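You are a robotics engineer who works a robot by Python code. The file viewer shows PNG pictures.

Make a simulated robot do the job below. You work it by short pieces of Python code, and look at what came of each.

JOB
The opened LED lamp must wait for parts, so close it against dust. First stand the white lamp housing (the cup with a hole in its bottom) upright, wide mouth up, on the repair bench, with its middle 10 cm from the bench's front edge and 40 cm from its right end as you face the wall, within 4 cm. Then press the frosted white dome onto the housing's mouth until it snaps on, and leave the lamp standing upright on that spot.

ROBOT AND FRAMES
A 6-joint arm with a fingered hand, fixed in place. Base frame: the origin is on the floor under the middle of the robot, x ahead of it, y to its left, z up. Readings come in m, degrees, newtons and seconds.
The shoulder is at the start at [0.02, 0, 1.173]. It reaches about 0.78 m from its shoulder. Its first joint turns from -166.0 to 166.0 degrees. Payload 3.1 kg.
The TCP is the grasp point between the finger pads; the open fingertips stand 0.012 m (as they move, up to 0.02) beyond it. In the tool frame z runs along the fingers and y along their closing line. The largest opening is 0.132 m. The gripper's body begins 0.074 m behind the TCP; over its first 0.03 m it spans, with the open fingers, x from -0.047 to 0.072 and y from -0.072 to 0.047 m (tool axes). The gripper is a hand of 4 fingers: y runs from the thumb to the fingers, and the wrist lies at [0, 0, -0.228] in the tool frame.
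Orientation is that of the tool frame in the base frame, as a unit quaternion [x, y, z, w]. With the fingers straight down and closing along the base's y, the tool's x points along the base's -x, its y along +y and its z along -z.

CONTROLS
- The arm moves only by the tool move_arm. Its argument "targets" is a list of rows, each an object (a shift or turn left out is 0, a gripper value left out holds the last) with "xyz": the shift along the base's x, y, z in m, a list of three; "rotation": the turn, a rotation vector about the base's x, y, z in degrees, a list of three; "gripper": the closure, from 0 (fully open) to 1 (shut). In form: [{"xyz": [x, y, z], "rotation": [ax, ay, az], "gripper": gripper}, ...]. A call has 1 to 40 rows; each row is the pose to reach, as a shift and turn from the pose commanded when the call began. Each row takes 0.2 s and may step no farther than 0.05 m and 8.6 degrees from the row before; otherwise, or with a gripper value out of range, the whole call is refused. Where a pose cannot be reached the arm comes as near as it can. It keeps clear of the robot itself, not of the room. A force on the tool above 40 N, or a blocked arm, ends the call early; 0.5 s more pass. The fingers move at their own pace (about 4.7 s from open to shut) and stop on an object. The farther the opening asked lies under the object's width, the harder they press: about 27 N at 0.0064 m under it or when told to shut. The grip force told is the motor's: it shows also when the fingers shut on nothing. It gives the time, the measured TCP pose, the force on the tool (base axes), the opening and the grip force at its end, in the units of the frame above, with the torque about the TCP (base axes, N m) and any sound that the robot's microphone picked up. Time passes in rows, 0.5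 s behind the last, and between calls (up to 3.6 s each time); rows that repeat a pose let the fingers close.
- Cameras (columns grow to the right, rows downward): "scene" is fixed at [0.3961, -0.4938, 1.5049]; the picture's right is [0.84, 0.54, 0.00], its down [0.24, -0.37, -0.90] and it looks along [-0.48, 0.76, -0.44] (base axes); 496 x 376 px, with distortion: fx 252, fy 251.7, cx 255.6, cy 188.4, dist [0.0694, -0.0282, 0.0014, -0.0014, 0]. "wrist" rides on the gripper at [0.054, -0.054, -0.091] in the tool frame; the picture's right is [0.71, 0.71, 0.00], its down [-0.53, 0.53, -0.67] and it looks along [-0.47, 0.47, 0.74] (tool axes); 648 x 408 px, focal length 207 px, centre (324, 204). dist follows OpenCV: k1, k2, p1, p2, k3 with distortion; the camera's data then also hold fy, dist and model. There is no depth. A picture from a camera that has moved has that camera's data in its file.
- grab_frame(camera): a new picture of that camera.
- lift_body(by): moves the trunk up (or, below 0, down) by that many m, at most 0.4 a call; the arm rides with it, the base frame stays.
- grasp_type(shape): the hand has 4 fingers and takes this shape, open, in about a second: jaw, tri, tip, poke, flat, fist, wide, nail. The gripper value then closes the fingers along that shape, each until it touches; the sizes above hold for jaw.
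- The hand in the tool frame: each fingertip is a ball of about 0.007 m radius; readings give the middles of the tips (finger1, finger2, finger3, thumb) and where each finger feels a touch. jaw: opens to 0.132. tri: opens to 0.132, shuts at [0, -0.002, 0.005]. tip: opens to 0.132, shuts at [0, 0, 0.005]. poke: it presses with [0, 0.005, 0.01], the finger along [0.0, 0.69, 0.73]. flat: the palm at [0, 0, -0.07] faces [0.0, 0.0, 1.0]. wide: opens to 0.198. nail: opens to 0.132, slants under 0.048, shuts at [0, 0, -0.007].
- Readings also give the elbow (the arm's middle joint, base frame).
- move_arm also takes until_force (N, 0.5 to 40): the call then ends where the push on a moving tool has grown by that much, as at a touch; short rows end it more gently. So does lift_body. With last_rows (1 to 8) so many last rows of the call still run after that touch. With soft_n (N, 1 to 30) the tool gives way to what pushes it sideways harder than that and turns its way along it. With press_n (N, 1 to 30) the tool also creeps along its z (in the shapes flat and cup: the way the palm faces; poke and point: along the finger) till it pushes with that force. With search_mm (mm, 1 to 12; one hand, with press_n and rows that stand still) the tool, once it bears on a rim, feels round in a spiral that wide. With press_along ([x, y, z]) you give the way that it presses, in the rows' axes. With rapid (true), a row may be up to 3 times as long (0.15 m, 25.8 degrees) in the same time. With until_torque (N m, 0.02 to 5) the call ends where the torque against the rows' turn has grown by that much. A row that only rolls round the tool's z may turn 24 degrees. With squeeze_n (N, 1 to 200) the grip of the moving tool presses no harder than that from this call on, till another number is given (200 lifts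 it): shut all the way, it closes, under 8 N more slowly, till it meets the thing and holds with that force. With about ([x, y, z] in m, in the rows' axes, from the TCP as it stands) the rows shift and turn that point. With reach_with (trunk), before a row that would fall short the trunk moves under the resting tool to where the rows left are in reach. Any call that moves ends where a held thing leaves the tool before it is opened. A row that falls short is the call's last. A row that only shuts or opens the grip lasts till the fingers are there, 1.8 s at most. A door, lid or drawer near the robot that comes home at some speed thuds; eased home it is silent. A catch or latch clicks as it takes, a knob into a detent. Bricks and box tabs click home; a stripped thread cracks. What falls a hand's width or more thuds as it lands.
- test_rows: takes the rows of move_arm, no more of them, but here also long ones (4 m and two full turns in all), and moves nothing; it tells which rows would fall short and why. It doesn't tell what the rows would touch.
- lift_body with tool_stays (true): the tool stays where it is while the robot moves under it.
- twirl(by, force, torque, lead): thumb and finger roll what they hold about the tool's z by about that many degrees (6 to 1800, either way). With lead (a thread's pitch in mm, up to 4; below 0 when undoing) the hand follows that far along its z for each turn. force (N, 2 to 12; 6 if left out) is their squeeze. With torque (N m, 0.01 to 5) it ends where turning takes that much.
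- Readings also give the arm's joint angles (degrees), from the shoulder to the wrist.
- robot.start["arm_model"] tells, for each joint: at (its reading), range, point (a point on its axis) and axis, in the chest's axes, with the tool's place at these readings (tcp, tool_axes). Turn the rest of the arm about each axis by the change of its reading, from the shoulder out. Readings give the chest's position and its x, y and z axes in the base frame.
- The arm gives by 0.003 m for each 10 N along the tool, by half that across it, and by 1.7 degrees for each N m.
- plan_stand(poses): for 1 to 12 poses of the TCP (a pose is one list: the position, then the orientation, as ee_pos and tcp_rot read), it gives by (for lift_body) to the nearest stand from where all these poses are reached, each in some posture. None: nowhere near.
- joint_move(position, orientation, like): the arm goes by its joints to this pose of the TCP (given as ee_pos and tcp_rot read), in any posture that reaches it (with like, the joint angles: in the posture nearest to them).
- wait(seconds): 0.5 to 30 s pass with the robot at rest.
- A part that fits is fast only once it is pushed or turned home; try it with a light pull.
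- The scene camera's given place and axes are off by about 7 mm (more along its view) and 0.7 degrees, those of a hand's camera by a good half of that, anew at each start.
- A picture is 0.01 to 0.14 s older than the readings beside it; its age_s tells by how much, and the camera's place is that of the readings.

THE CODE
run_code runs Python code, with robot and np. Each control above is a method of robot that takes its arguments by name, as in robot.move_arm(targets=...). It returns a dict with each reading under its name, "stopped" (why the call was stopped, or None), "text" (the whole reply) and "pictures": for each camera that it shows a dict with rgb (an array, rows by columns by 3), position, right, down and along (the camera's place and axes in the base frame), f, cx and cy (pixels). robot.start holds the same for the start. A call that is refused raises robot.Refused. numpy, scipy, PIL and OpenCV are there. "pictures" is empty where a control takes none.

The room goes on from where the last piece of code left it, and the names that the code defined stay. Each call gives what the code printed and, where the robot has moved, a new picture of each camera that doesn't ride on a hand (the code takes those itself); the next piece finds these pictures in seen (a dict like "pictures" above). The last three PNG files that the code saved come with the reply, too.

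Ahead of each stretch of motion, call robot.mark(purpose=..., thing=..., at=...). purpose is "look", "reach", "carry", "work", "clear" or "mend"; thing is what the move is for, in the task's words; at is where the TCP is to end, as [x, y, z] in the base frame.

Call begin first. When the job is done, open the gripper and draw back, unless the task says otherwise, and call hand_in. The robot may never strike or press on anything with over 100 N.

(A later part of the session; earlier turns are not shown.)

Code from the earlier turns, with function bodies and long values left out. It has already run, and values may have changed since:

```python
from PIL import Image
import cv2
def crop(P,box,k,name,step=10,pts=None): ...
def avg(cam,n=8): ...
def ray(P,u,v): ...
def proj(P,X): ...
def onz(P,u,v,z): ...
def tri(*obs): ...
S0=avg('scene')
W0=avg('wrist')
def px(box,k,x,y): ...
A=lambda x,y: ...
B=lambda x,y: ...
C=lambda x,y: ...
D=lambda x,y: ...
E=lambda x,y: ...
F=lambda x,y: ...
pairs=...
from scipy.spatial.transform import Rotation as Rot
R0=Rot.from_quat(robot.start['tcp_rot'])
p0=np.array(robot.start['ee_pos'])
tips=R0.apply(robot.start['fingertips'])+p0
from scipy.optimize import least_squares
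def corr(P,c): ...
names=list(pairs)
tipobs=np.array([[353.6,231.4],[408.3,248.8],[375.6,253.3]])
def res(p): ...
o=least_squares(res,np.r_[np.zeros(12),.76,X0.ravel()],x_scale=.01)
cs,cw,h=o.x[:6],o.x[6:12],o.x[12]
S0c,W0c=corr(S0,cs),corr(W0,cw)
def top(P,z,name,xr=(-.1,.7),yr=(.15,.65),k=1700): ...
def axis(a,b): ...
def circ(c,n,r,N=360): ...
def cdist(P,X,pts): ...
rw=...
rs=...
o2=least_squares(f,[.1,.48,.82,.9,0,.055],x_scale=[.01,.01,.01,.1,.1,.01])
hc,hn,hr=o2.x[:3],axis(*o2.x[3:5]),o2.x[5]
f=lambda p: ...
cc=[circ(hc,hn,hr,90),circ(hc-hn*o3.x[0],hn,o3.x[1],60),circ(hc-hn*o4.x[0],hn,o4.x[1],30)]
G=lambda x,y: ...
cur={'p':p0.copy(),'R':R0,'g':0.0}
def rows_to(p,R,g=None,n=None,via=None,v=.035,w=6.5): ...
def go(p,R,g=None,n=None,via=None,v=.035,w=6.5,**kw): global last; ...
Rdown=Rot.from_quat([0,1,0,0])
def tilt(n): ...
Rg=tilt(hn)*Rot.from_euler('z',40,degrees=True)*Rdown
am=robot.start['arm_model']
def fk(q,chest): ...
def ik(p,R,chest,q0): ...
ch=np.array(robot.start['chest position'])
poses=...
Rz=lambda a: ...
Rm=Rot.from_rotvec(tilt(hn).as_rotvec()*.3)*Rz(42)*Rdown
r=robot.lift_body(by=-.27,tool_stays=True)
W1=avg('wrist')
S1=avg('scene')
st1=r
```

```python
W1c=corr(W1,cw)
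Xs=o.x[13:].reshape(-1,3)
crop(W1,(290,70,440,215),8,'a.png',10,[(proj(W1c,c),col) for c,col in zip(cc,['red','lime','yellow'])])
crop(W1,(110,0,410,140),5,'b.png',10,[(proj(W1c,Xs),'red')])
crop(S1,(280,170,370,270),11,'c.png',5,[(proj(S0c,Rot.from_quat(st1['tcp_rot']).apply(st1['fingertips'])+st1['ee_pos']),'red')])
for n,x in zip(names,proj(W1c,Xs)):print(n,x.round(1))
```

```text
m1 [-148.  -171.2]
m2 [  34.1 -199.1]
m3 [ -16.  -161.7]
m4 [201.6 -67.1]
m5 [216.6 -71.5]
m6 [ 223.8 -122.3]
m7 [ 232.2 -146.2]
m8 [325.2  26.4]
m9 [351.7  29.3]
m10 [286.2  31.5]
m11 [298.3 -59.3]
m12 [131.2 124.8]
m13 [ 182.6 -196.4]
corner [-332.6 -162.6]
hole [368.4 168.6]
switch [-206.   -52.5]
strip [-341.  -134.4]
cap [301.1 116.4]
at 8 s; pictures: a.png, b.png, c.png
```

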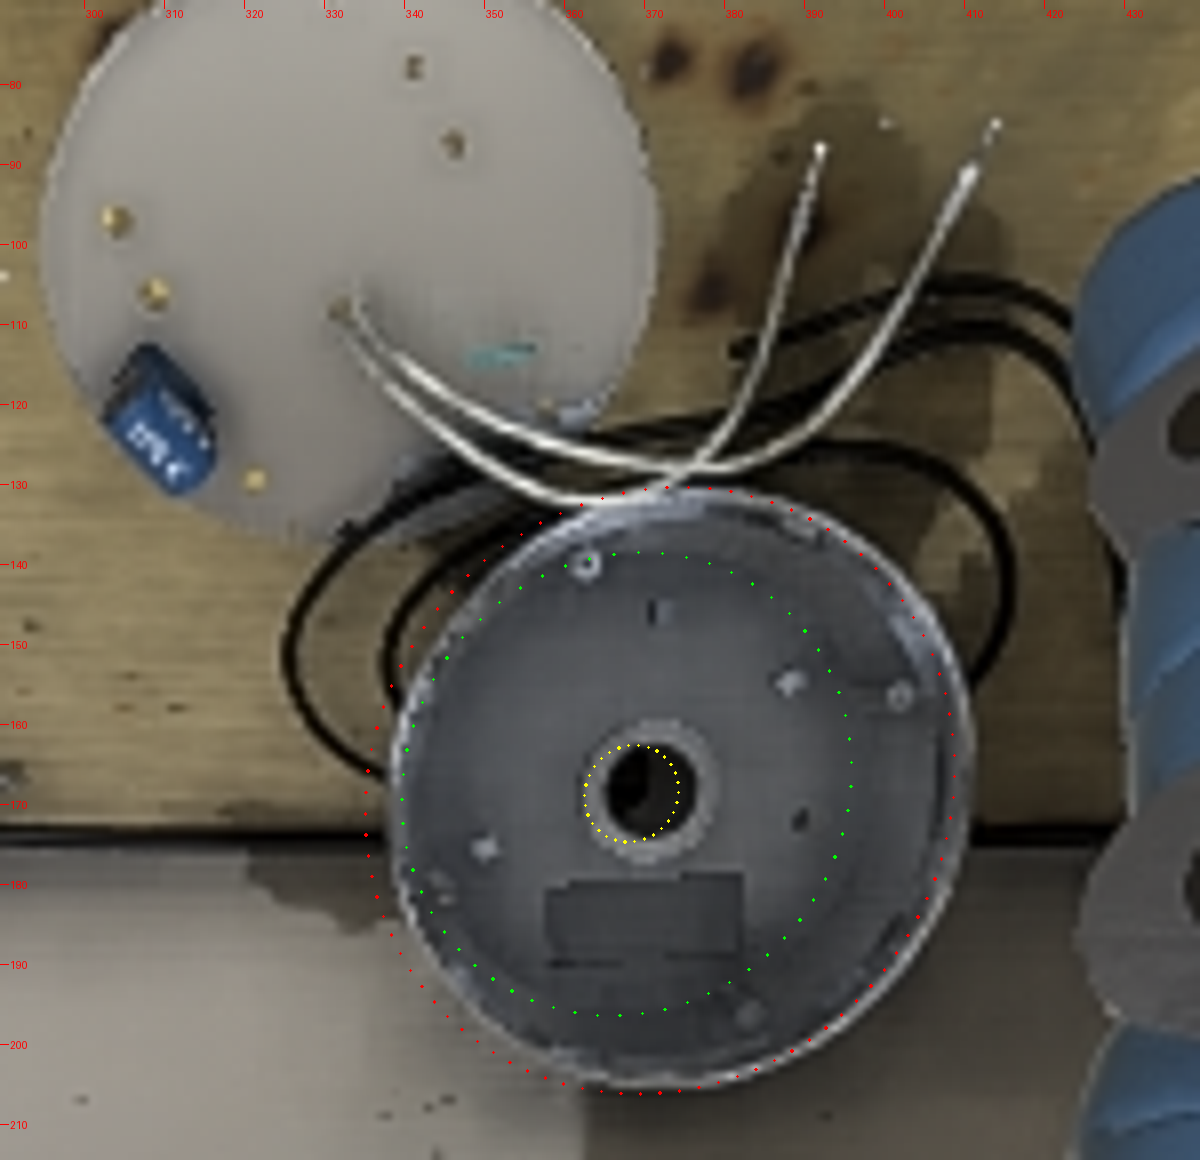

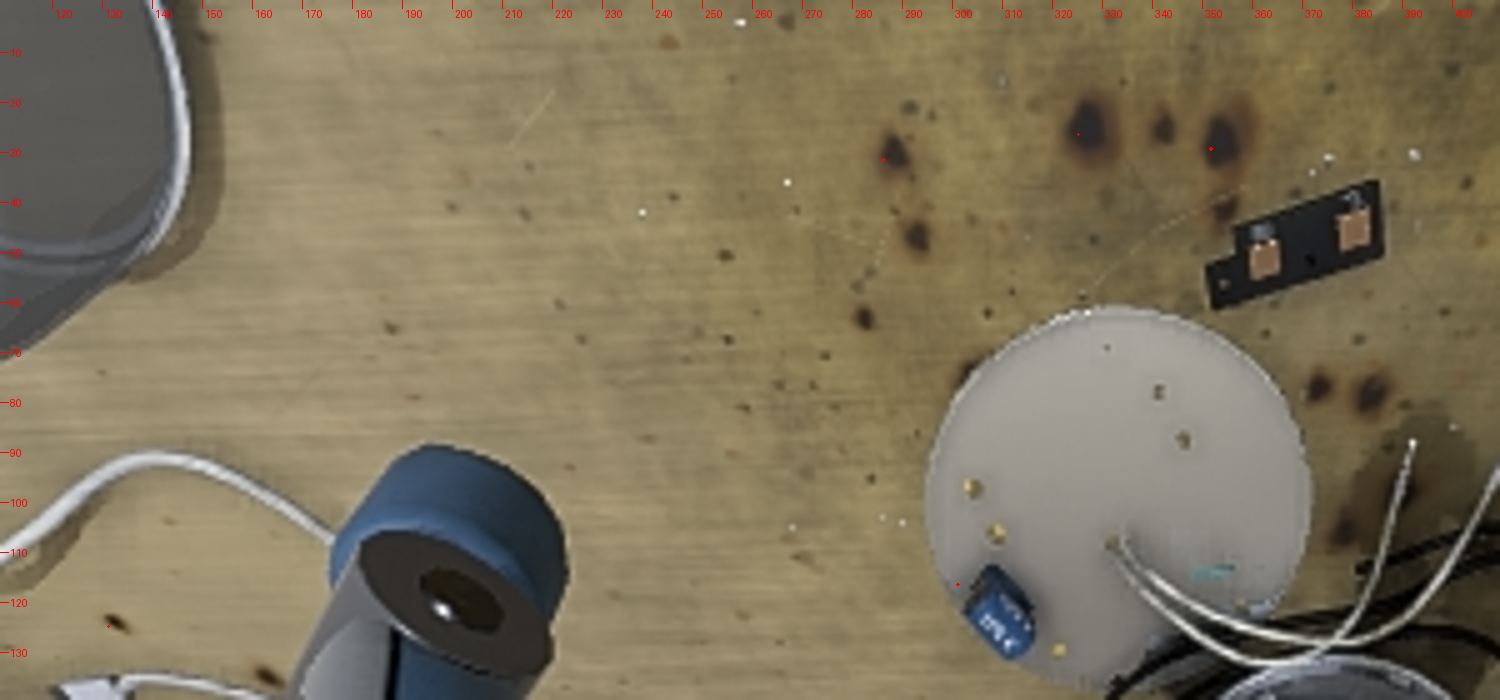

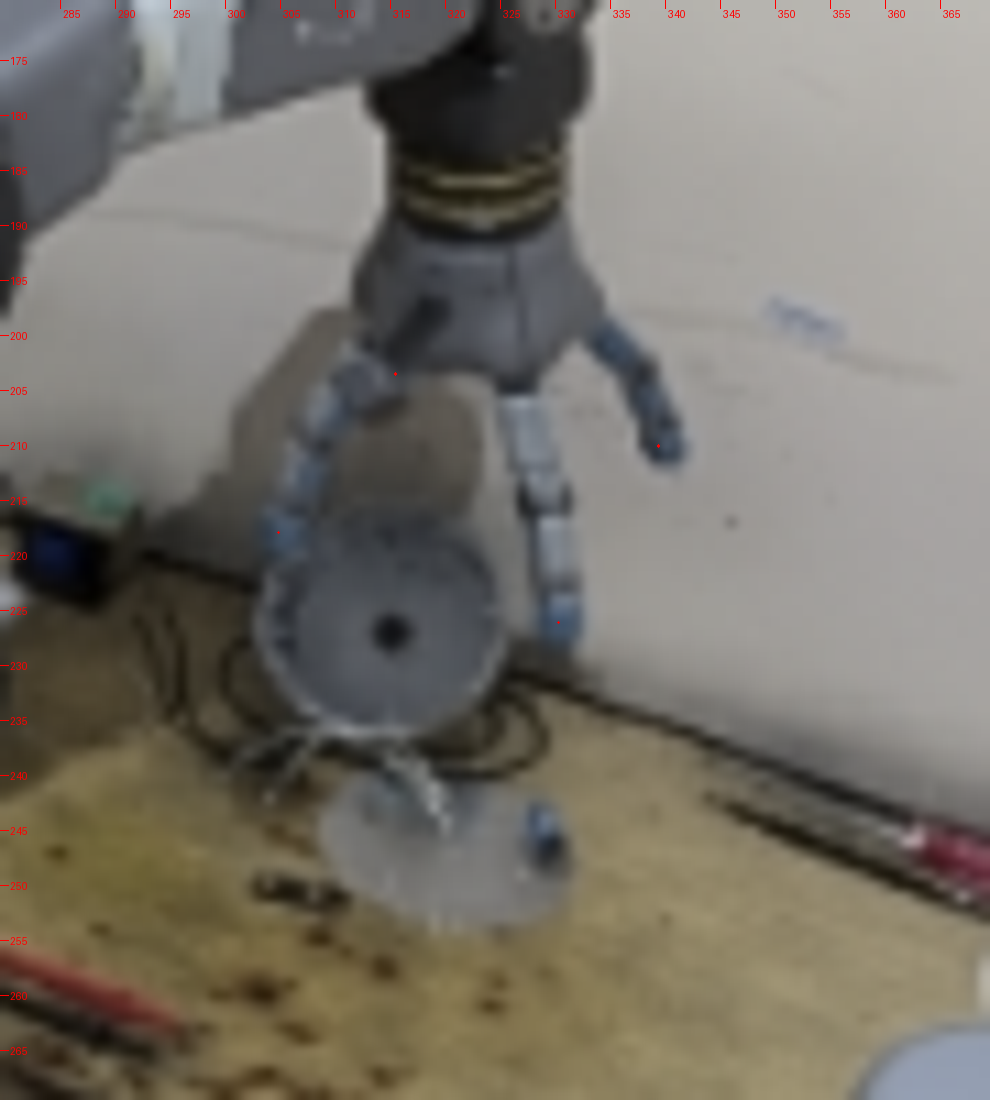

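```python
H=lambda x,y:px((290,70),8,x,y);I=lambda x,y:px((110,0),5,x,y)
views={'S':S0,'W0':W0,'W1':W1}
obs={n:{'S':a,'W0':b} for n,(a,b) in pairs.items() if n!='cap'}
obs['m8']['W1']=I(1087,130);obs['m9']['W1']=I(1221,140);obs['m10']['W1']=I(893,153);obs['m12']['W1']=I(113,622);obs['hole']['W1']=H(651,790)
obs['m14']={'W0':C(1000,402),'W1':I(917,237)};obs['m15']={'W0':C(960,499),'W1':I(864,318)};obs['m16']={'W0':C(824,380),'W1':I(642,212)}
del obs['m16']
obs['m17']={'W0':E(697,167),'W1':H(753,70)};obs['m18']={'W0':E(614,216),'W1':H(669,60)}
obs['p1']={'W0':E(713,580),'W1':H(586,564)};obs['p2']={'W0':E(1165,444),'W1':H(900,695)};obs['p3']={'W0':E(1210,779),'W1':H(749,1014)};obs['p4']={'W0':E(761,888),'W1':H(441,887)}
obs['d1']={'W0':E(385,386),'W1':H(414,67)};obs['d2']={'W0':E(436,406),'W1':H(454,144)};obs['d3']={'W0':E(164,650),'W1':H(116,220)}
obs['w1']={'W0':E(793,160),'W1':H(820,148)};obs['w2']={'W0':E(977,18),'W1':H(996,124)}
tipX=np.vstack([tips[[0,2,3]],(Rot.from_quat(st1['tcp_rot']).apply(st1['fingertips'])+st1['ee_pos'])[[0,2,3]]])
J=lambda x,y:px((280,170),11,x,y)
tipU=np.vstack([tipobs,[J(282,535),J(663,447),J(560,622)]])
rim={'S':rs,'W0':rw,'W1':np.array([H(*p) for p in [(700,487),(800,510),(890,570),(950,655),(975,760),(955,880),(885,990),(780,1064),(660,1090),(540,1063),(440,980),(389,850),(395,730),(450,615),(530,540)]])}
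def BA():
    global cs,cw,h,hc,hn,hr,XX,VC
    nm=list(obs);X0=np.array([tri(*[(views[v],*u) for v,u in obs[n].items()])[0] for n in nm])
    fl=[i for i,n in enumerate(nm) if n[0]=='m' or n=='corner'];wv=[v for v in views if v!='S'];k=19+6*len(wv)
    def cams(p):
        V={'S':corr(S0,p[:6])}
        for j,v in enumerate(wv): V[v]=corr(views[v],p[6:12]+p[19+6*j:25+6*j])
        return V
    def res(p):
        X=p[k:].reshape(-1,3);V=cams(p)
        r=[p[:3]/[.004,.004,.007],p[3:6]/np.radians(.45),p[6:9]/[.0025,.0025,.004],p[9:12]/np.radians(.27),(p[19:k].reshape(-1,6)/[.0005,.0005,.0005,.001,.001,.001]).ravel()]
        for v in V:
            ii=[i for i,n in enumerate(nm) if v in obs[n]]
            r.append(((proj(V[v],X[ii])-[obs[nm[i]][v] for i in ii])/(.3 if v=='S' else .5)).ravel())
            if v in rim: r.append(cdist(V[v],circ(p[13:16],axis(*p[16:18]),p[18],120),rim[v])/.5)
        r.append((X[fl,2]-p[12])/.0003);r.append(((proj(V['S'],tipX)-tipU)/[.5,.8]).ravel())
        return np.concatenate(r)
    o=least_squares(res,np.r_[cs,cw,h,o2.x,np.zeros(6*len(wv)),X0.ravel()],x_scale=.01,loss='soft_l1',f_scale=2,max_nfev=40)
    p=o.x;sd=np.sqrt(np.diag(np.linalg.inv(o.jac.T@o.jac)))
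    cs,cw,h,hc,hn,hr=p[:6],p[6:12],p[12],p[13:16],axis(*p[16:18]),p[18];XX=dict(zip(nm,p[k:].reshape(-1,3)));VC=cams(p)
    np.set_printoptions(suppress=True,precision=4)
    print('cost',o.cost,'max',abs(o.fun).max(),'\ncs',cs,'\ncw',cw,sd[6:12],'\nh',h,sd[12],'\nhc',hc,sd[13:16],np.degrees(p[16:18]),hr)
BA()
for n in XX:
    if n[0]!='m':print(n,XX[n],((hc-XX[n])@hn).round(4))
print('wall',[onz(VC['W1'],*H(x,y),h) for x,y in [(100,827),(100,848),(1050,825),(1050,846)]])
```

```text
cost 17.481569641437538 max 2.060701136792844 
cs [ 0.0013  0.0014  0.0014 -0.0031  0.0026  0.0012] 
cw [ 0.0002 -0.0026 -0.0045  0.0046  0.0012 -0.0017] [0.0012 0.0017 0.0025 0.004  0.0031 0.0025] 
h 0.7622844185685013 0.0029402619155250165 
hc [0.0975 0.4973 0.8115] [0.0017 0.0034 0.0029] [ 38.027  -11.4872] 0.05386461347944062
corner [0.6112 0.2233 0.7623] -0.0636
hole [0.0999 0.5092 0.7953] 0.0202
switch [0.5622 0.2722 0.798 ] -0.0682
strip [0.5892 0.2377 0.7935] -0.0822
p1 [0.1151 0.4679 0.7811] 0.0084
p2 [0.0568 0.4904 0.7914] 0.0067
p3 [0.0816 0.5347 0.8305] 0.0057
p4 [0.1407 0.5095 0.8218] 0.0046
d1 [0.1467 0.3926 0.7632] -0.0192
d2 [0.1403 0.4035 0.7637] -0.0137
d3 [0.1943 0.4133 0.7639] -0.0013
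w1 [0.0842 0.4061 0.7636] -0.0189
w2 [0.0585 0.404  0.7632] -0.023
wall [array([0.2154, 0.5493, 0.7623]), array([0.2163, 0.556 , 0.7623]), array([0.0039, 0.5518, 0.7623]), array([0.0018, 0.5583, 0.7623])]
at 8 s; pictures: none, as the robot has not moved
```

```python
def wallview(P,y,xr=(.0,.36),zr=(.75,.99),k=2000):
    xs=np.arange(xr[0],xr[1],1/k);zs=np.arange(zr[1],zr[0],-1/k);a,b=np.meshgrid(xs,zs)
    uv=proj(P,np.stack([a,np.full_like(a,y),b],-1).reshape(-1,3)).reshape(len(zs),len(xs),2).astype(np.float32)
    return cv2.remap(P['rgb'],uv[...,0],uv[...,1],cv2.INTER_CUBIC)
crop(W0,(490,140,648,280),7,'a.png');crop(W1,(255,190,405,320),7,'b.png')
for yaw in (35,40,45,50):
    Rg=tilt(hn)*Rz(yaw)*Rdown
    print(yaw,[ (hc-hn*.002+Rg.apply([np.cos(a*np.pi/2)*.067,np.sin(a*np.pi/2)*.067,.005])).round(3) for a in range(4)])
top(VC['W1'],h+.002,'c.png',(-.03,.25),(.36,.6),4000)
```

```text
35 [array([0.045, 0.473, 0.776]), array([0.058, 0.547, 0.834]), array([0.151, 0.53 , 0.836]), array([0.139, 0.456, 0.778])]
40 [array([0.049, 0.469, 0.774]), array([0.053, 0.544, 0.832]), array([0.147, 0.534, 0.838]), array([0.143, 0.459, 0.78 ])]
45 [array([0.053, 0.466, 0.772]), array([0.049, 0.541, 0.829]), array([0.143, 0.537, 0.84 ]), array([0.147, 0.462, 0.783])]
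50 [array([0.058, 0.462, 0.77 ]), array([0.046, 0.538, 0.826]), array([0.139, 0.541, 0.842]), array([0.151, 0.465, 0.786])]
at 8 s; pictures: a.png, b.png, c.png
```

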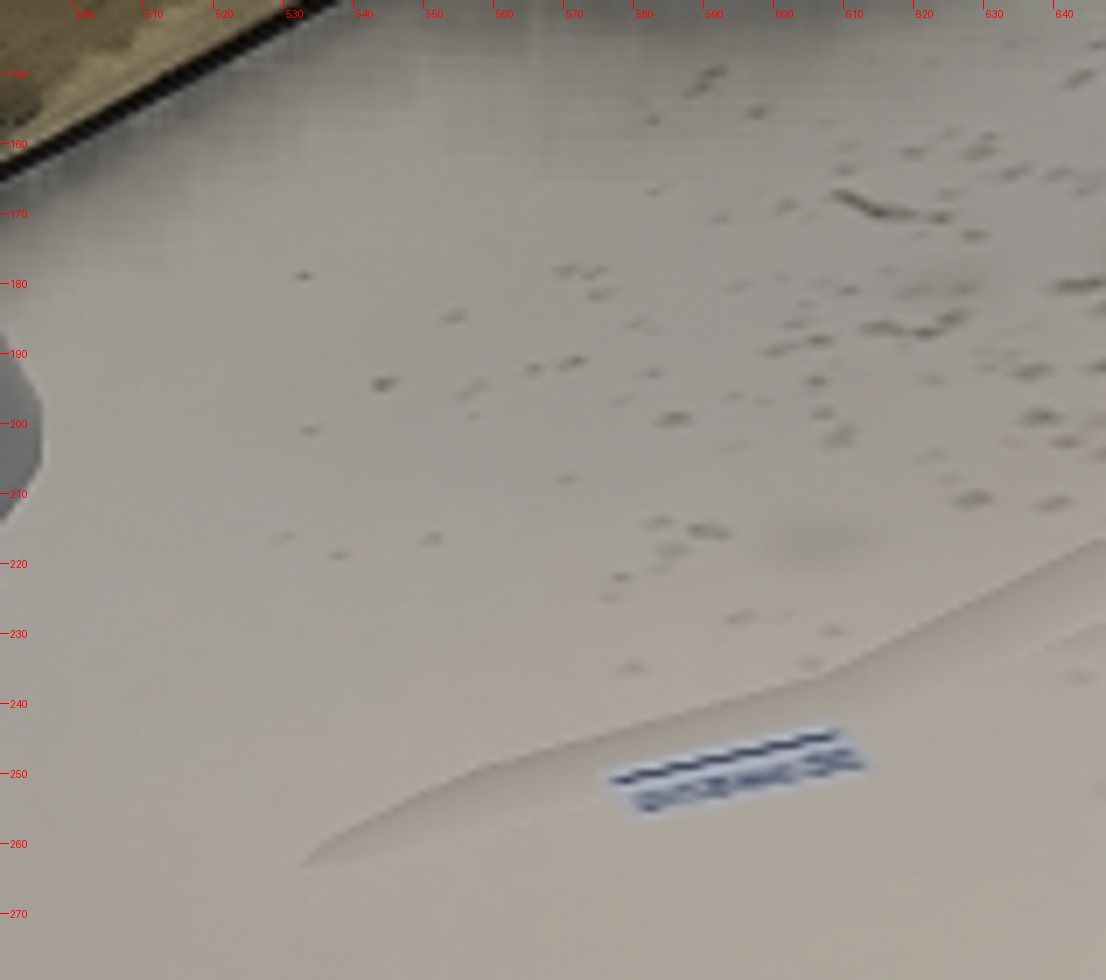

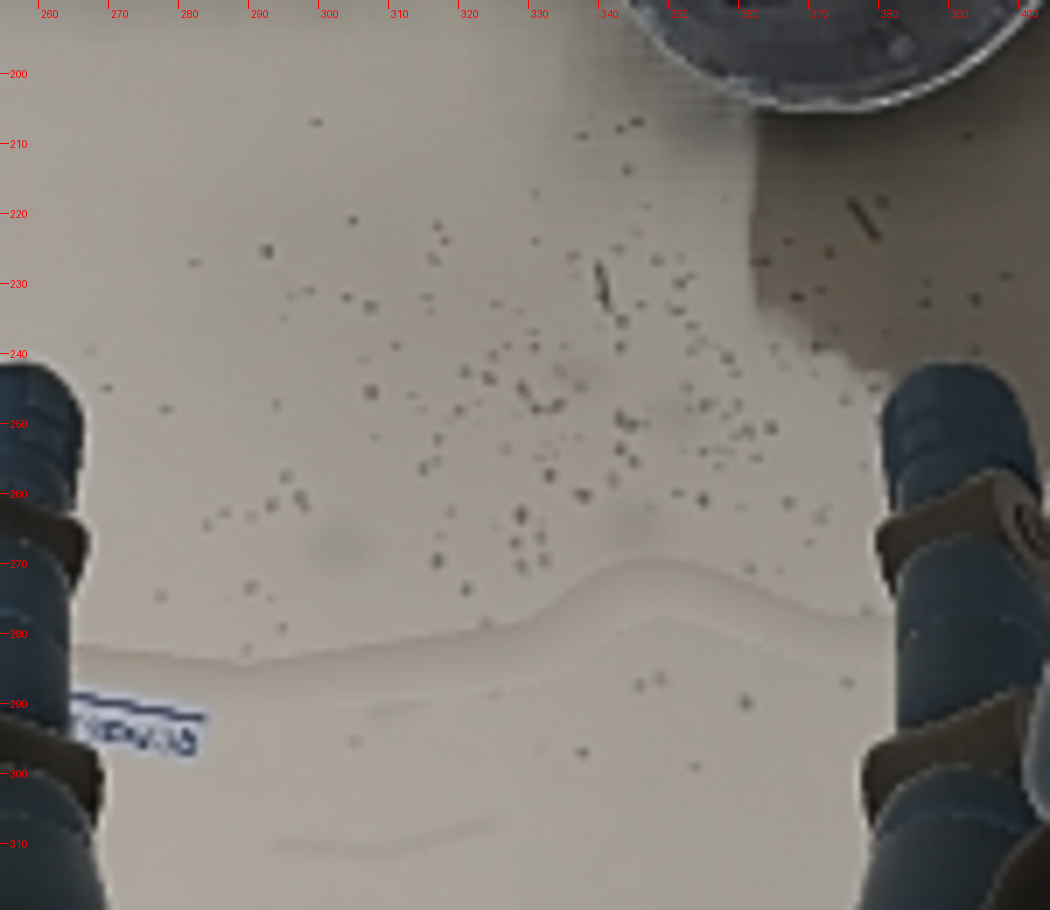

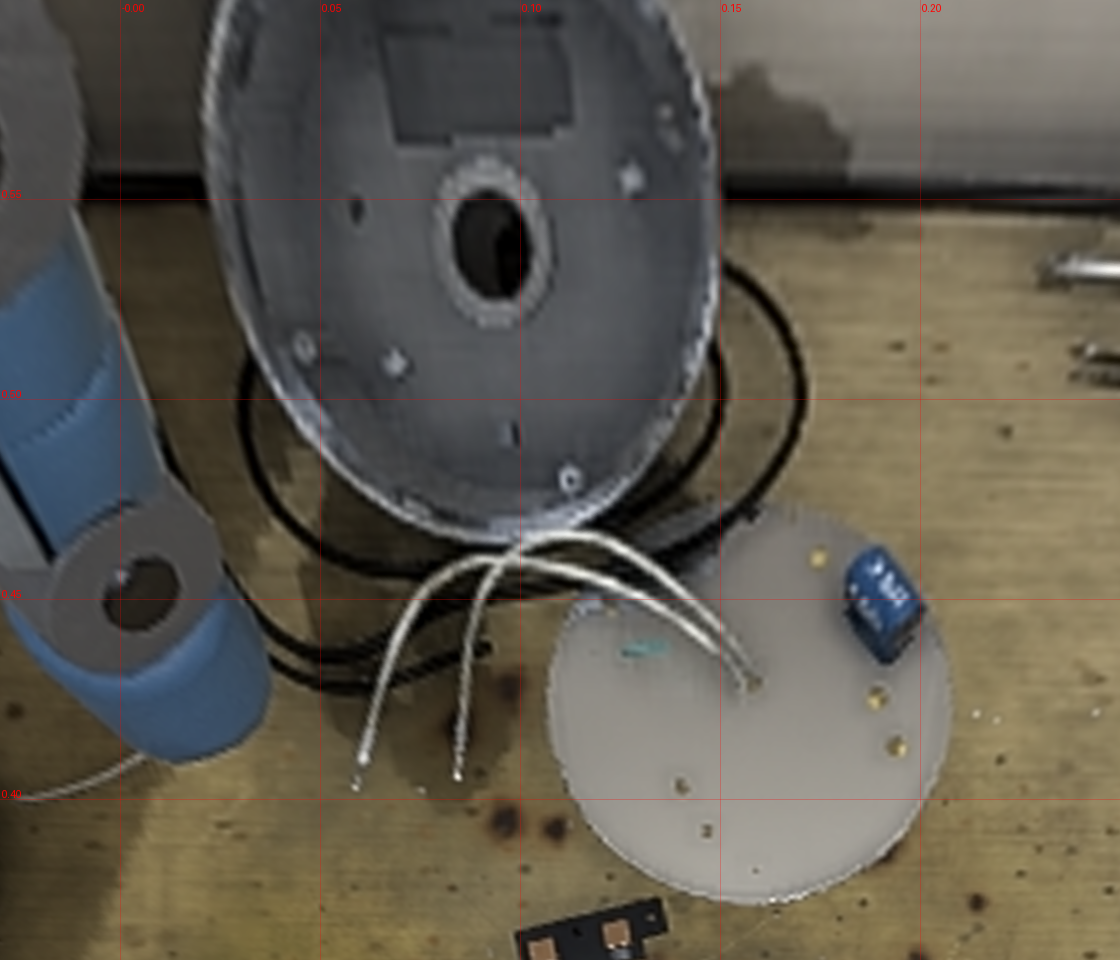

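```python
K_=lambda x,y:px((490,140),7,x,y);L_=lambda x,y:px((255,190),7,x,y)
obs['wa1']={'W0':K_(384,384),'W1':L_(267,252),'S':F(984,279)};obs['wa2']={'W0':K_(304,276),'W1':L_(317,122)};obs['wa3']={'W0':K_(674,419),'W1':L_(372,392)};obs['wa4']={'W0':K_(836,735),'W1':L_(205,718)};obs['wa5']={'W0':K_(972,500),'W1':L_(521,516)}
BA()
for n in XX:
    if n[:2]=='wa':print(n,XX[n])
print('wire cross',tri((VC['W0'],*E(815,435)),(VC['W1'],*H(688,467))))
Rg=tilt(hn)*Rz(46)*Rdown
print(robot.test_rows(targets=rows_to(hc+hn*.04,Rg))['text'])
print(robot.test_rows(targets=rows_to(hc-hn*.003,Rg))['text'])
```

```text
cost 27.958010735349553 max 5.693841546719796 
cs [ 0.0008  0.001   0.0008 -0.0033  0.0029  0.0015] 
cw [ 0.0009 -0.0021 -0.0041  0.0059  0.0003 -0.0024] [0.0012 0.0016 0.0024 0.0038 0.003  0.0024] 
h 0.7616109555654351 0.0028743303701234627 
hc [0.097  0.4984 0.8104] [0.0016 0.0032 0.0028] [ 38.0575 -11.2818] 0.05399344082164759
wa1 [0.2203 0.5598 0.8677]
wa2 [0.2131 0.56   0.8319]
wa3 [0.1941 0.5606 0.9011]
wa4 [0.2191 0.5612 0.9659]
wa5 [0.1637 0.6003 0.9161]
wire cross (array([0.1005, 0.4465, 0.7854]), [array([0. , 0.1]), array([ 0. , -0.1])])
every row is in reach
fingertips at the last pose, as now bent (base frame): [[0.045, 0.438, 0.8], [0.039, 0.518, 0.862], [0.14, 0.516, 0.875], [0.147, 0.434, 0.813]]
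every row is in reach
fingertips at the last pose, as now bent (base frame): [[0.051, 0.464, 0.766], [0.045, 0.544, 0.828], [0.146, 0.542, 0.841], [0.152, 0.46, 0.779]]
at 8 s; pictures: scene
```

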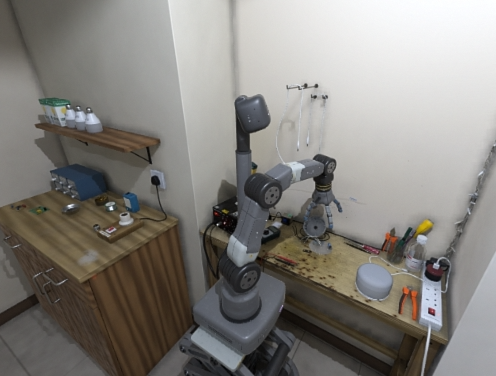

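```python
del obs['wa5'];BA()
Rg=tilt(hn)*Rz(40)*Rdown
st2=go(hc+hn*.03,Rg,g=.07,via=[hc+hn*.08])
W2=avg('wrist');S2=avg('scene');W2c=corr(W2,cw)
crop(W2,(160,60,500,330),4,'a.png',10,[(proj(W2c,circ(hc,hn,hr,90)),'red'),(proj(W2c,np.array([XX[n] for n in XX])),'lime')])
crop(S2,(280,180,360,270),12,'c.png',5,[(proj(VC['S'],Rot.from_quat(st2['tcp_rot']).apply(st2['fingertips'])+st2['ee_pos']),'red')])
```

```text
cost 18.0629764506881 max 2.0240016075279144 
cs [ 0.0011  0.0013  0.0012 -0.0031  0.0027  0.0014] 
cw [ 0.0006 -0.0022 -0.0041  0.0058  0.0008 -0.0022] [0.001  0.0016 0.0013 0.0037 0.0029 0.0024] 
h 0.7619115657823073 0.001212351791364742 
hc [0.0972 0.4979 0.8109] [0.0012 0.0018 0.    ] [ 37.9899 -11.3706] 0.05392699686272621
time: 10.2
ee_pos: [0.0943, 0.4783, 0.8341]
tcp_rot: [-0.323, 0.889, 0.28, 0.166]
ft_force: [0.2, 0.2, 0.3]
wrist_torque: [0.02, 0.0, 0.0]
opening: 0.1235
finger_force: 0.2
shape: jaw
fingertips: [[0.0691, 0.0, 0.0052], [-0.0003, 0.0685, 0.0045], [-0.069, -0.0004, 0.0048], [0.0, -0.0683, 0.0051]]
joint angles: [-82.1, 16.5, 0.0, 112.2, -7.8, 13.4, -41.0]
elbow: [0.0349, 0.1071, 1.1564]
joints allow a turn about the tool's z of: [210.0, -130.0]
trunk travel left (down, up): [-0.028, 0.358]
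chest position: [-0.0001, 0.0019, 0.9031]
chest axes: [[1.0, 0.0, -0.0002], [0.0, 1.0, -0.0017], [0.0002, 0.0017, 1.0]]
at 10 s; pictures: scene, a.png, c.png
```

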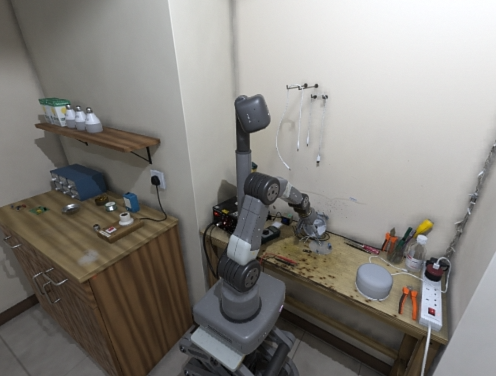

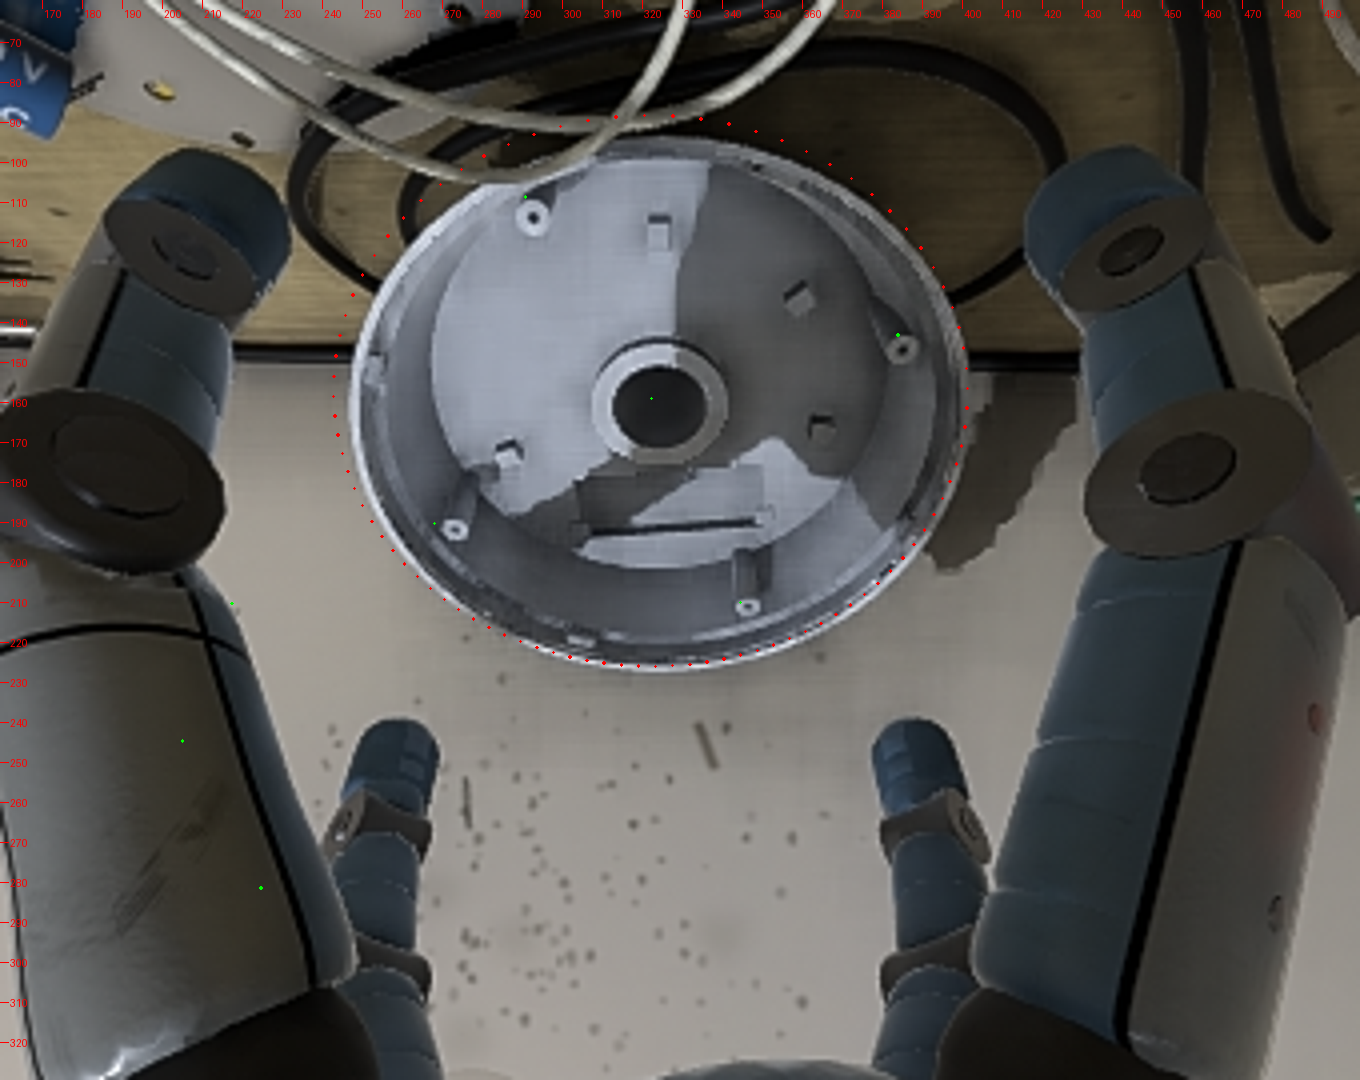

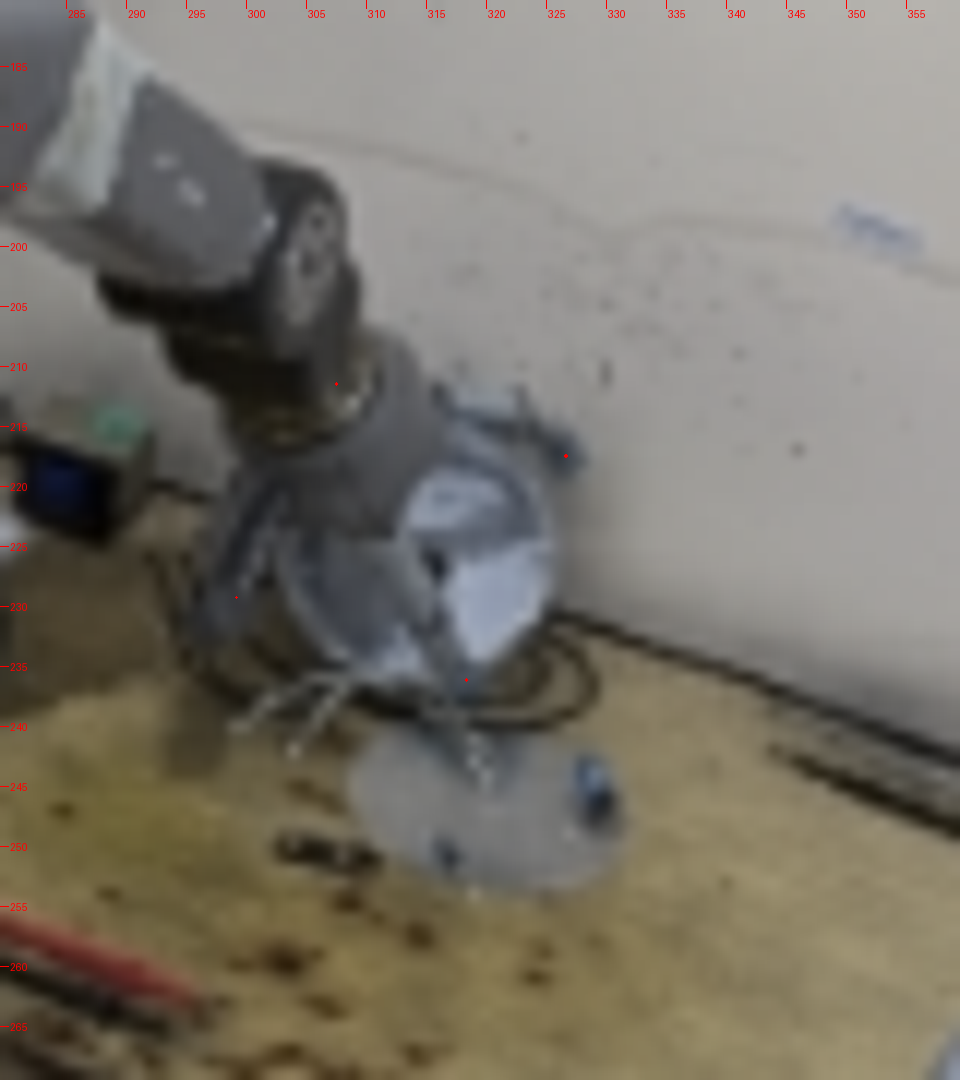

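```python
M_=lambda x,y:px((160,60),4,x,y)
views['W2']=W2
for n,xy in {'p1':(533,217),'p2':(902,349),'p3':(748,606),'p4':(455,529),'hole':(659,406)}.items(): obs[n]['W2']=M_(*xy)
rim['W2']=np.array([M_(*p) for p in [(660,137),(760,152),(860,203),(935,290),(968,400),(945,510),(870,602),(760,658),(660,671),(560,658),(450,604),(372,510),(349,400),(378,290),(440,214)]])
obs['wa6']={'W1':L_(862,219),'W2':M_(706,745)};obs['wa7']={'W1':L_(882,202),'W2':M_(727,728)};obs['wa8']={'W1':L_(976,299),'W2':M_(792,837)};obs['wa9']={'W1':L_(797,297),'W2':M_(633,824)}
obs['d4']={'W0':E(318,745),'W1':H(254,480),'W2':M_(159,90)}
BA()
print({n:XX[n] for n in XX if n[0] in 'wp'})
print([((hc-XX[n])@hn).round(4) for n in ('p1','p2','p3','p4','hole')])
crop(W2,(160,60,500,330),4,'a.png',10,[(proj(VC['W2'],circ(hc,hn,hr,90)),'red'),(proj(VC['W2'],np.array([XX[n] for n in XX])),'lime'),(proj(VC['W2'],Rot.from_quat(st2['tcp_rot']).apply(st2['fingertips'])+st2['ee_pos']),'yellow')])
Rc=Rot.from_quat(st2['tcp_rot']);print('in tool',Rc.inv().apply(hc-st2['ee_pos']),Rc.inv().apply(hn),cur['p']-st2['ee_pos'])
```

```text
cost 25.529603291479656 max 2.178430592270047 
cs [-0.0002  0.0021 -0.0009 -0.001   0.0034  0.0003] 
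cw [-0.0003 -0.0017 -0.0067  0.003   0.0013 -0.0008] [0.001  0.0014 0.0013 0.0032 0.0024 0.0023] 
h 0.7638104747010793 0.0016507900674269708 
hc [0.097  0.498  0.8131] [0.0011 0.0014 0.0014] [ 38.2759 -10.3615] 0.053875471330023704
{'p1': array([0.1149, 0.4683, 0.783 ]), 'p2': array([0.0559, 0.4915, 0.7926]), 'p3': array([0.0803, 0.537 , 0.831 ]), 'p4': array([0.1393, 0.513 , 0.8216]), 'w1': array([0.0835, 0.4065, 0.7646]), 'w2': array([0.0577, 0.4046, 0.7641]), 'wa1': array([0.2205, 0.5589, 0.8707]), 'wa2': array([0.2132, 0.5595, 0.8348]), 'wa3': array([0.1943, 0.5595, 0.9043]), 'wa4': array([0.2193, 0.5597, 0.9691]), 'wa6': array([0.089 , 0.5591, 0.8616]), 'wa7': array([0.0842, 0.5588, 0.8573]), 'wa8': array([0.0679, 0.5593, 0.8813]), 'wa9': array([0.1052, 0.5592, 0.8811])}
[np.float64(0.0075), np.float64(0.0076), np.float64(0.0078), np.float64(0.0071), np.float64(0.0213)]
in tool [-0.0015  0.0025  0.0288] [ 0.0017 -0.006  -1.    ] [-0.0008  0.0015  0.0004]
at 10 s; pictures: a.png
```

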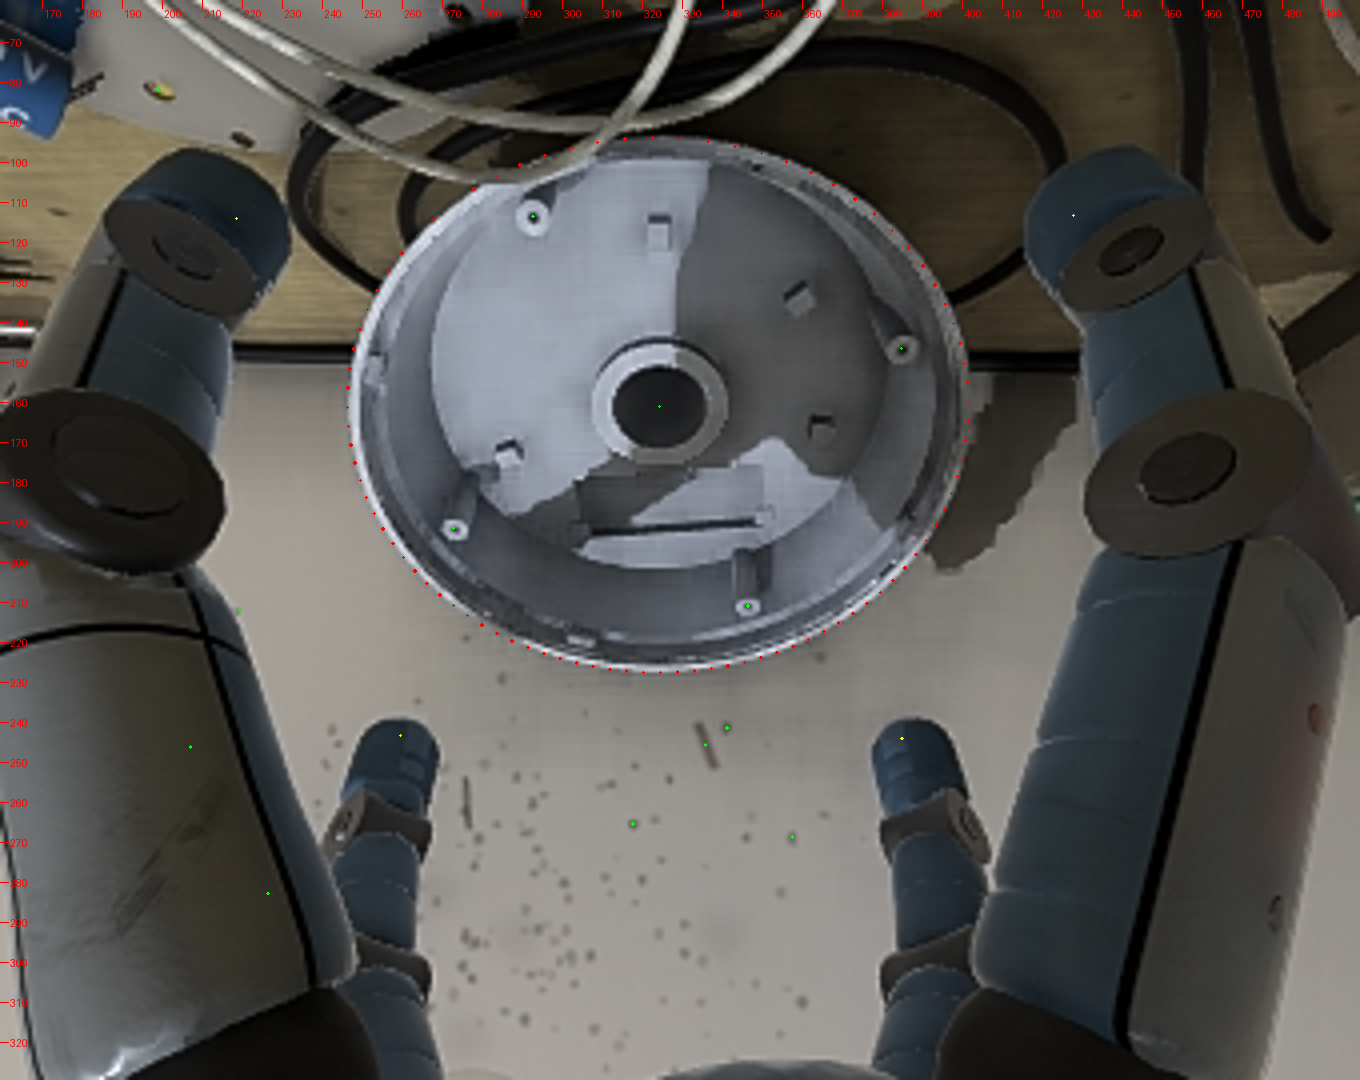

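```python
off=cur['p']-np.array(st2['ee_pos'])
hcg=np.array([.097,.498,.8126])
r=go(hcg-hn*.003+off,Rg,n=6,until_force=6)
if not r['stopped']:
    st3=robot.move_arm(targets=[{'gripper':1.0}],squeeze_n=12);cur['g']=1.0;print(st3['text'])
W3=avg('wrist',4);W3c=corr(W3,cw)
crop(W3,(160,60,500,330),4,'a.png',10,[(proj(W3c,circ(hc,hn,hr,90)),'red')])
```

```text
time: 12.0
ee_pos: [0.0965, 0.4986, 0.81]
tcp_rot: [-0.325, 0.887, 0.28, 0.171]
ft_force: [0.2, 0.9, 0.2]
wrist_torque: [0.0, 0.0, -0.01]
opening: 0.1235
finger_force: 0.1
shape: jaw
fingertips: [[0.0691, 0.0, 0.0052], [-0.0003, 0.0685, 0.0045], [-0.069, -0.0004, 0.0048], [0.0, -0.0683, 0.0051]]
joint angles: [-82.2, 22.9, 0.0, 108.5, -11.9, 10.5, -36.9]
elbow: [0.0388, 0.1376, 1.149]
joints allow a turn about the tool's z of: [210.0, -140.0]
trunk travel left (down, up): [-0.028, 0.358]
chest position: [-0.0001, 0.002, 0.9031]
chest axes: [[1.0, 0.0, -0.0003], [0.0, 1.0, -0.0018], [0.0003, 0.0018, 1.0]]
time: 13.5
ee_pos: [0.0964, 0.4983, 0.8101]
tcp_rot: [-0.324, 0.887, 0.28, 0.171]
ft_force: [0.1, -0.5, 0.1]
mean force: [-0.07, -0.06, 0.18]
wrist_torque: [0.0, 0.04, 0.01]
opening: 0.1047
finger_force: 12.2
shape: jaw
fingertips: [[0.0583, -0.0007, 0.0056], [-0.0003, 0.0579, 0.0055], [-0.058, -0.0004, 0.0051], [-0.0003, -0.058, 0.0061]]
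touch: [[0.0534, -0.0002, 0.0052], [0.0001, 0.0543, 0.0043], [-0.0545, -0.0002, 0.0055], [0.0, -0.0539, 0.0056]]
joint angles: [-82.2, 22.9, 0.0, 108.5, -11.9, 10.5, -36.9]
elbow: [0.0381, 0.1366, 1.1444]
joints allow a turn about the tool's z of: [210.0, -140.0]
trunk travel left (down, up): [-0.028, 0.358]
chest position: [-0.0001, 0.002, 0.9031]
chest axes: [[1.0, 0.0, -0.0002], [0.0, 1.0, -0.0017], [0.0002, 0.0017, 1.0]]
at 14 s; pictures: scene, a.png
```

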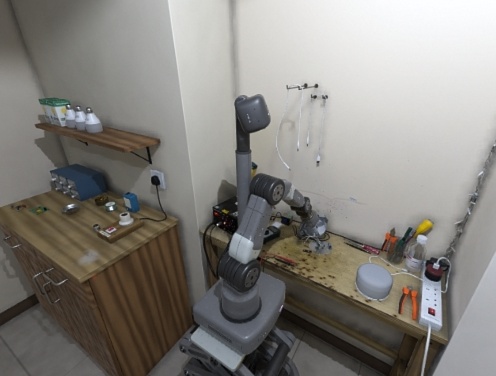

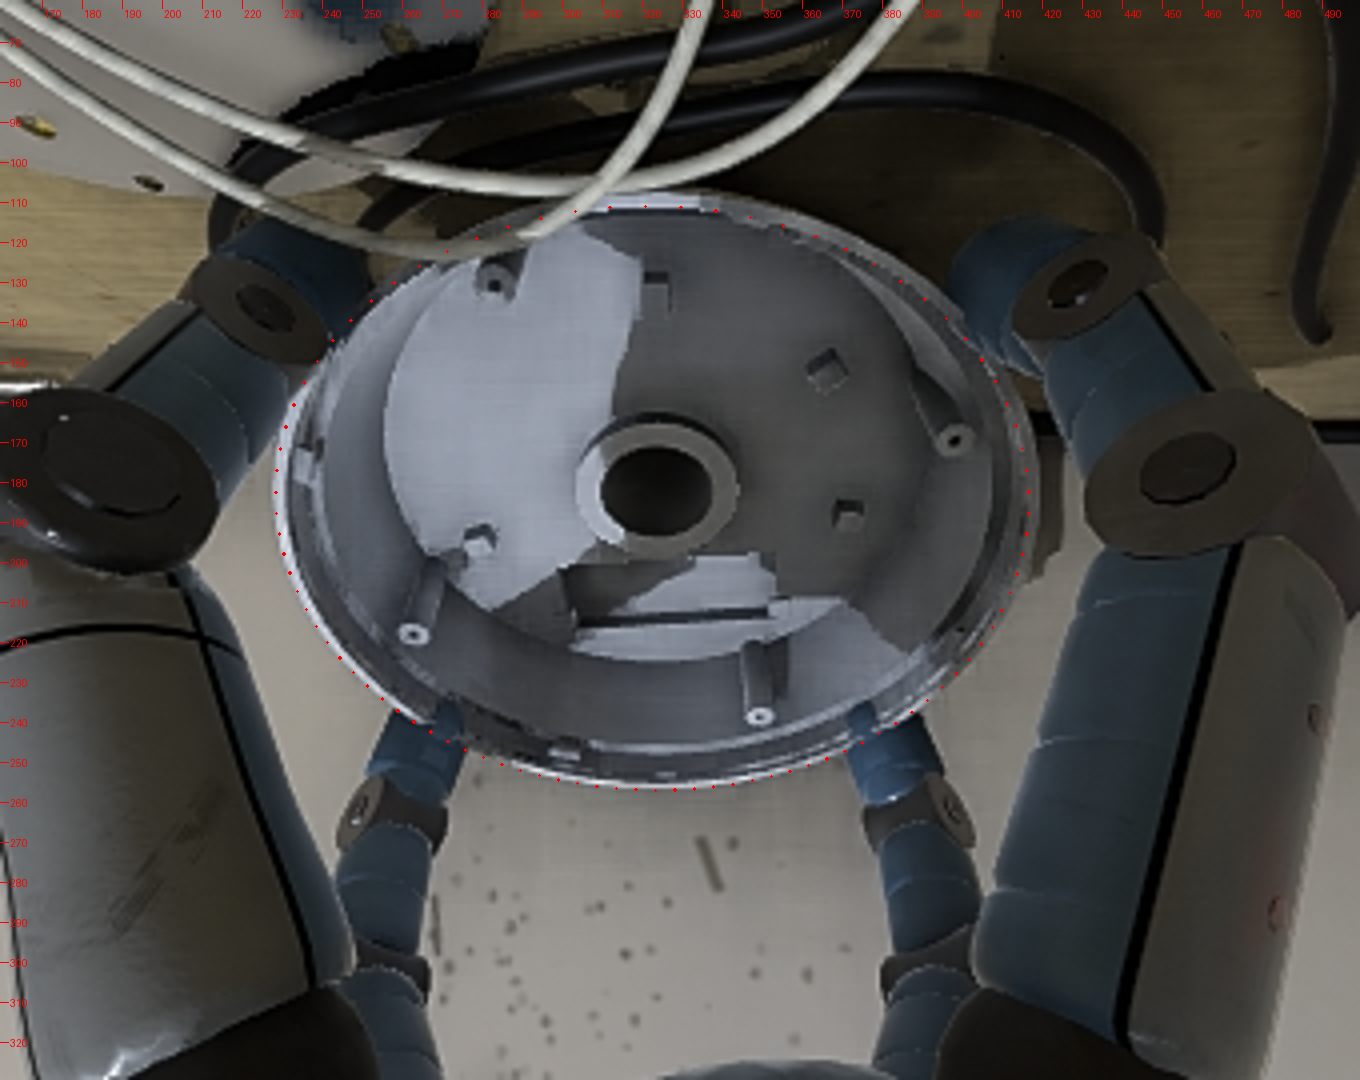

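```python
print(XX['corner'])
spot=np.array([.211,.324])
robot.mark(purpose='carry',thing='white lamp housing',at=[.211,.324,.787])
Rp=Rz(40)*Rdown
st4=go([*spot,.815],Rp,via=[cur['p']+[0,0,.09],[*spot,.89]],n=16)
W4=avg('wrist',4);W4c=corr(W4,cw);S4=avg('scene')
Image.fromarray(W4['rgb']).resize((1296,816),Image.LANCZOS).save('w.png')
crop(W4,(160,60,500,330),4,'a.png',10)
crop(S4,(280,195,380,295),11,'c.png',5)
```

```text
[0.6115 0.2226 0.7638]
time: 17.1
ee_pos: [0.2104, 0.3228, 0.8158]
tcp_rot: [-0.341, 0.94, 0.004, 0.0]
ft_force: [1.0, -0.7, 1.6]
wrist_torque: [-0.01, -0.02, -0.01]
opening: 0.1029
finger_force: 11.8
shape: jaw
fingertips: [[0.0583, -0.0007, 0.0056], [0.0004, 0.0577, 0.0059], [-0.058, -0.0004, 0.0051], [-0.0003, -0.058, 0.0061]]
touch: [[0.0539, -0.0001, 0.005], [-0.0001, 0.0541, 0.0051], [-0.0538, 0.0001, 0.0055], [-0.0002, -0.0537, 0.0041]]
joint angles: [-59.3, 19.1, 0.0, 101.3, 0.3, 59.2, -70.8]
elbow: [0.0812, 0.1037, 1.1518]
joints allow a turn about the tool's z of: [240.0, -100.0]
trunk travel left (down, up): [-0.028, 0.358]
chest position: [0.0002, 0.0016, 0.9032]
chest axes: [[1.0, 0.0, -0.0005], [0.0, 1.0, -0.0013], [0.0005, 0.0013, 1.0]]
at 17 s; pictures: scene, w.png, a.png, c.png
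```

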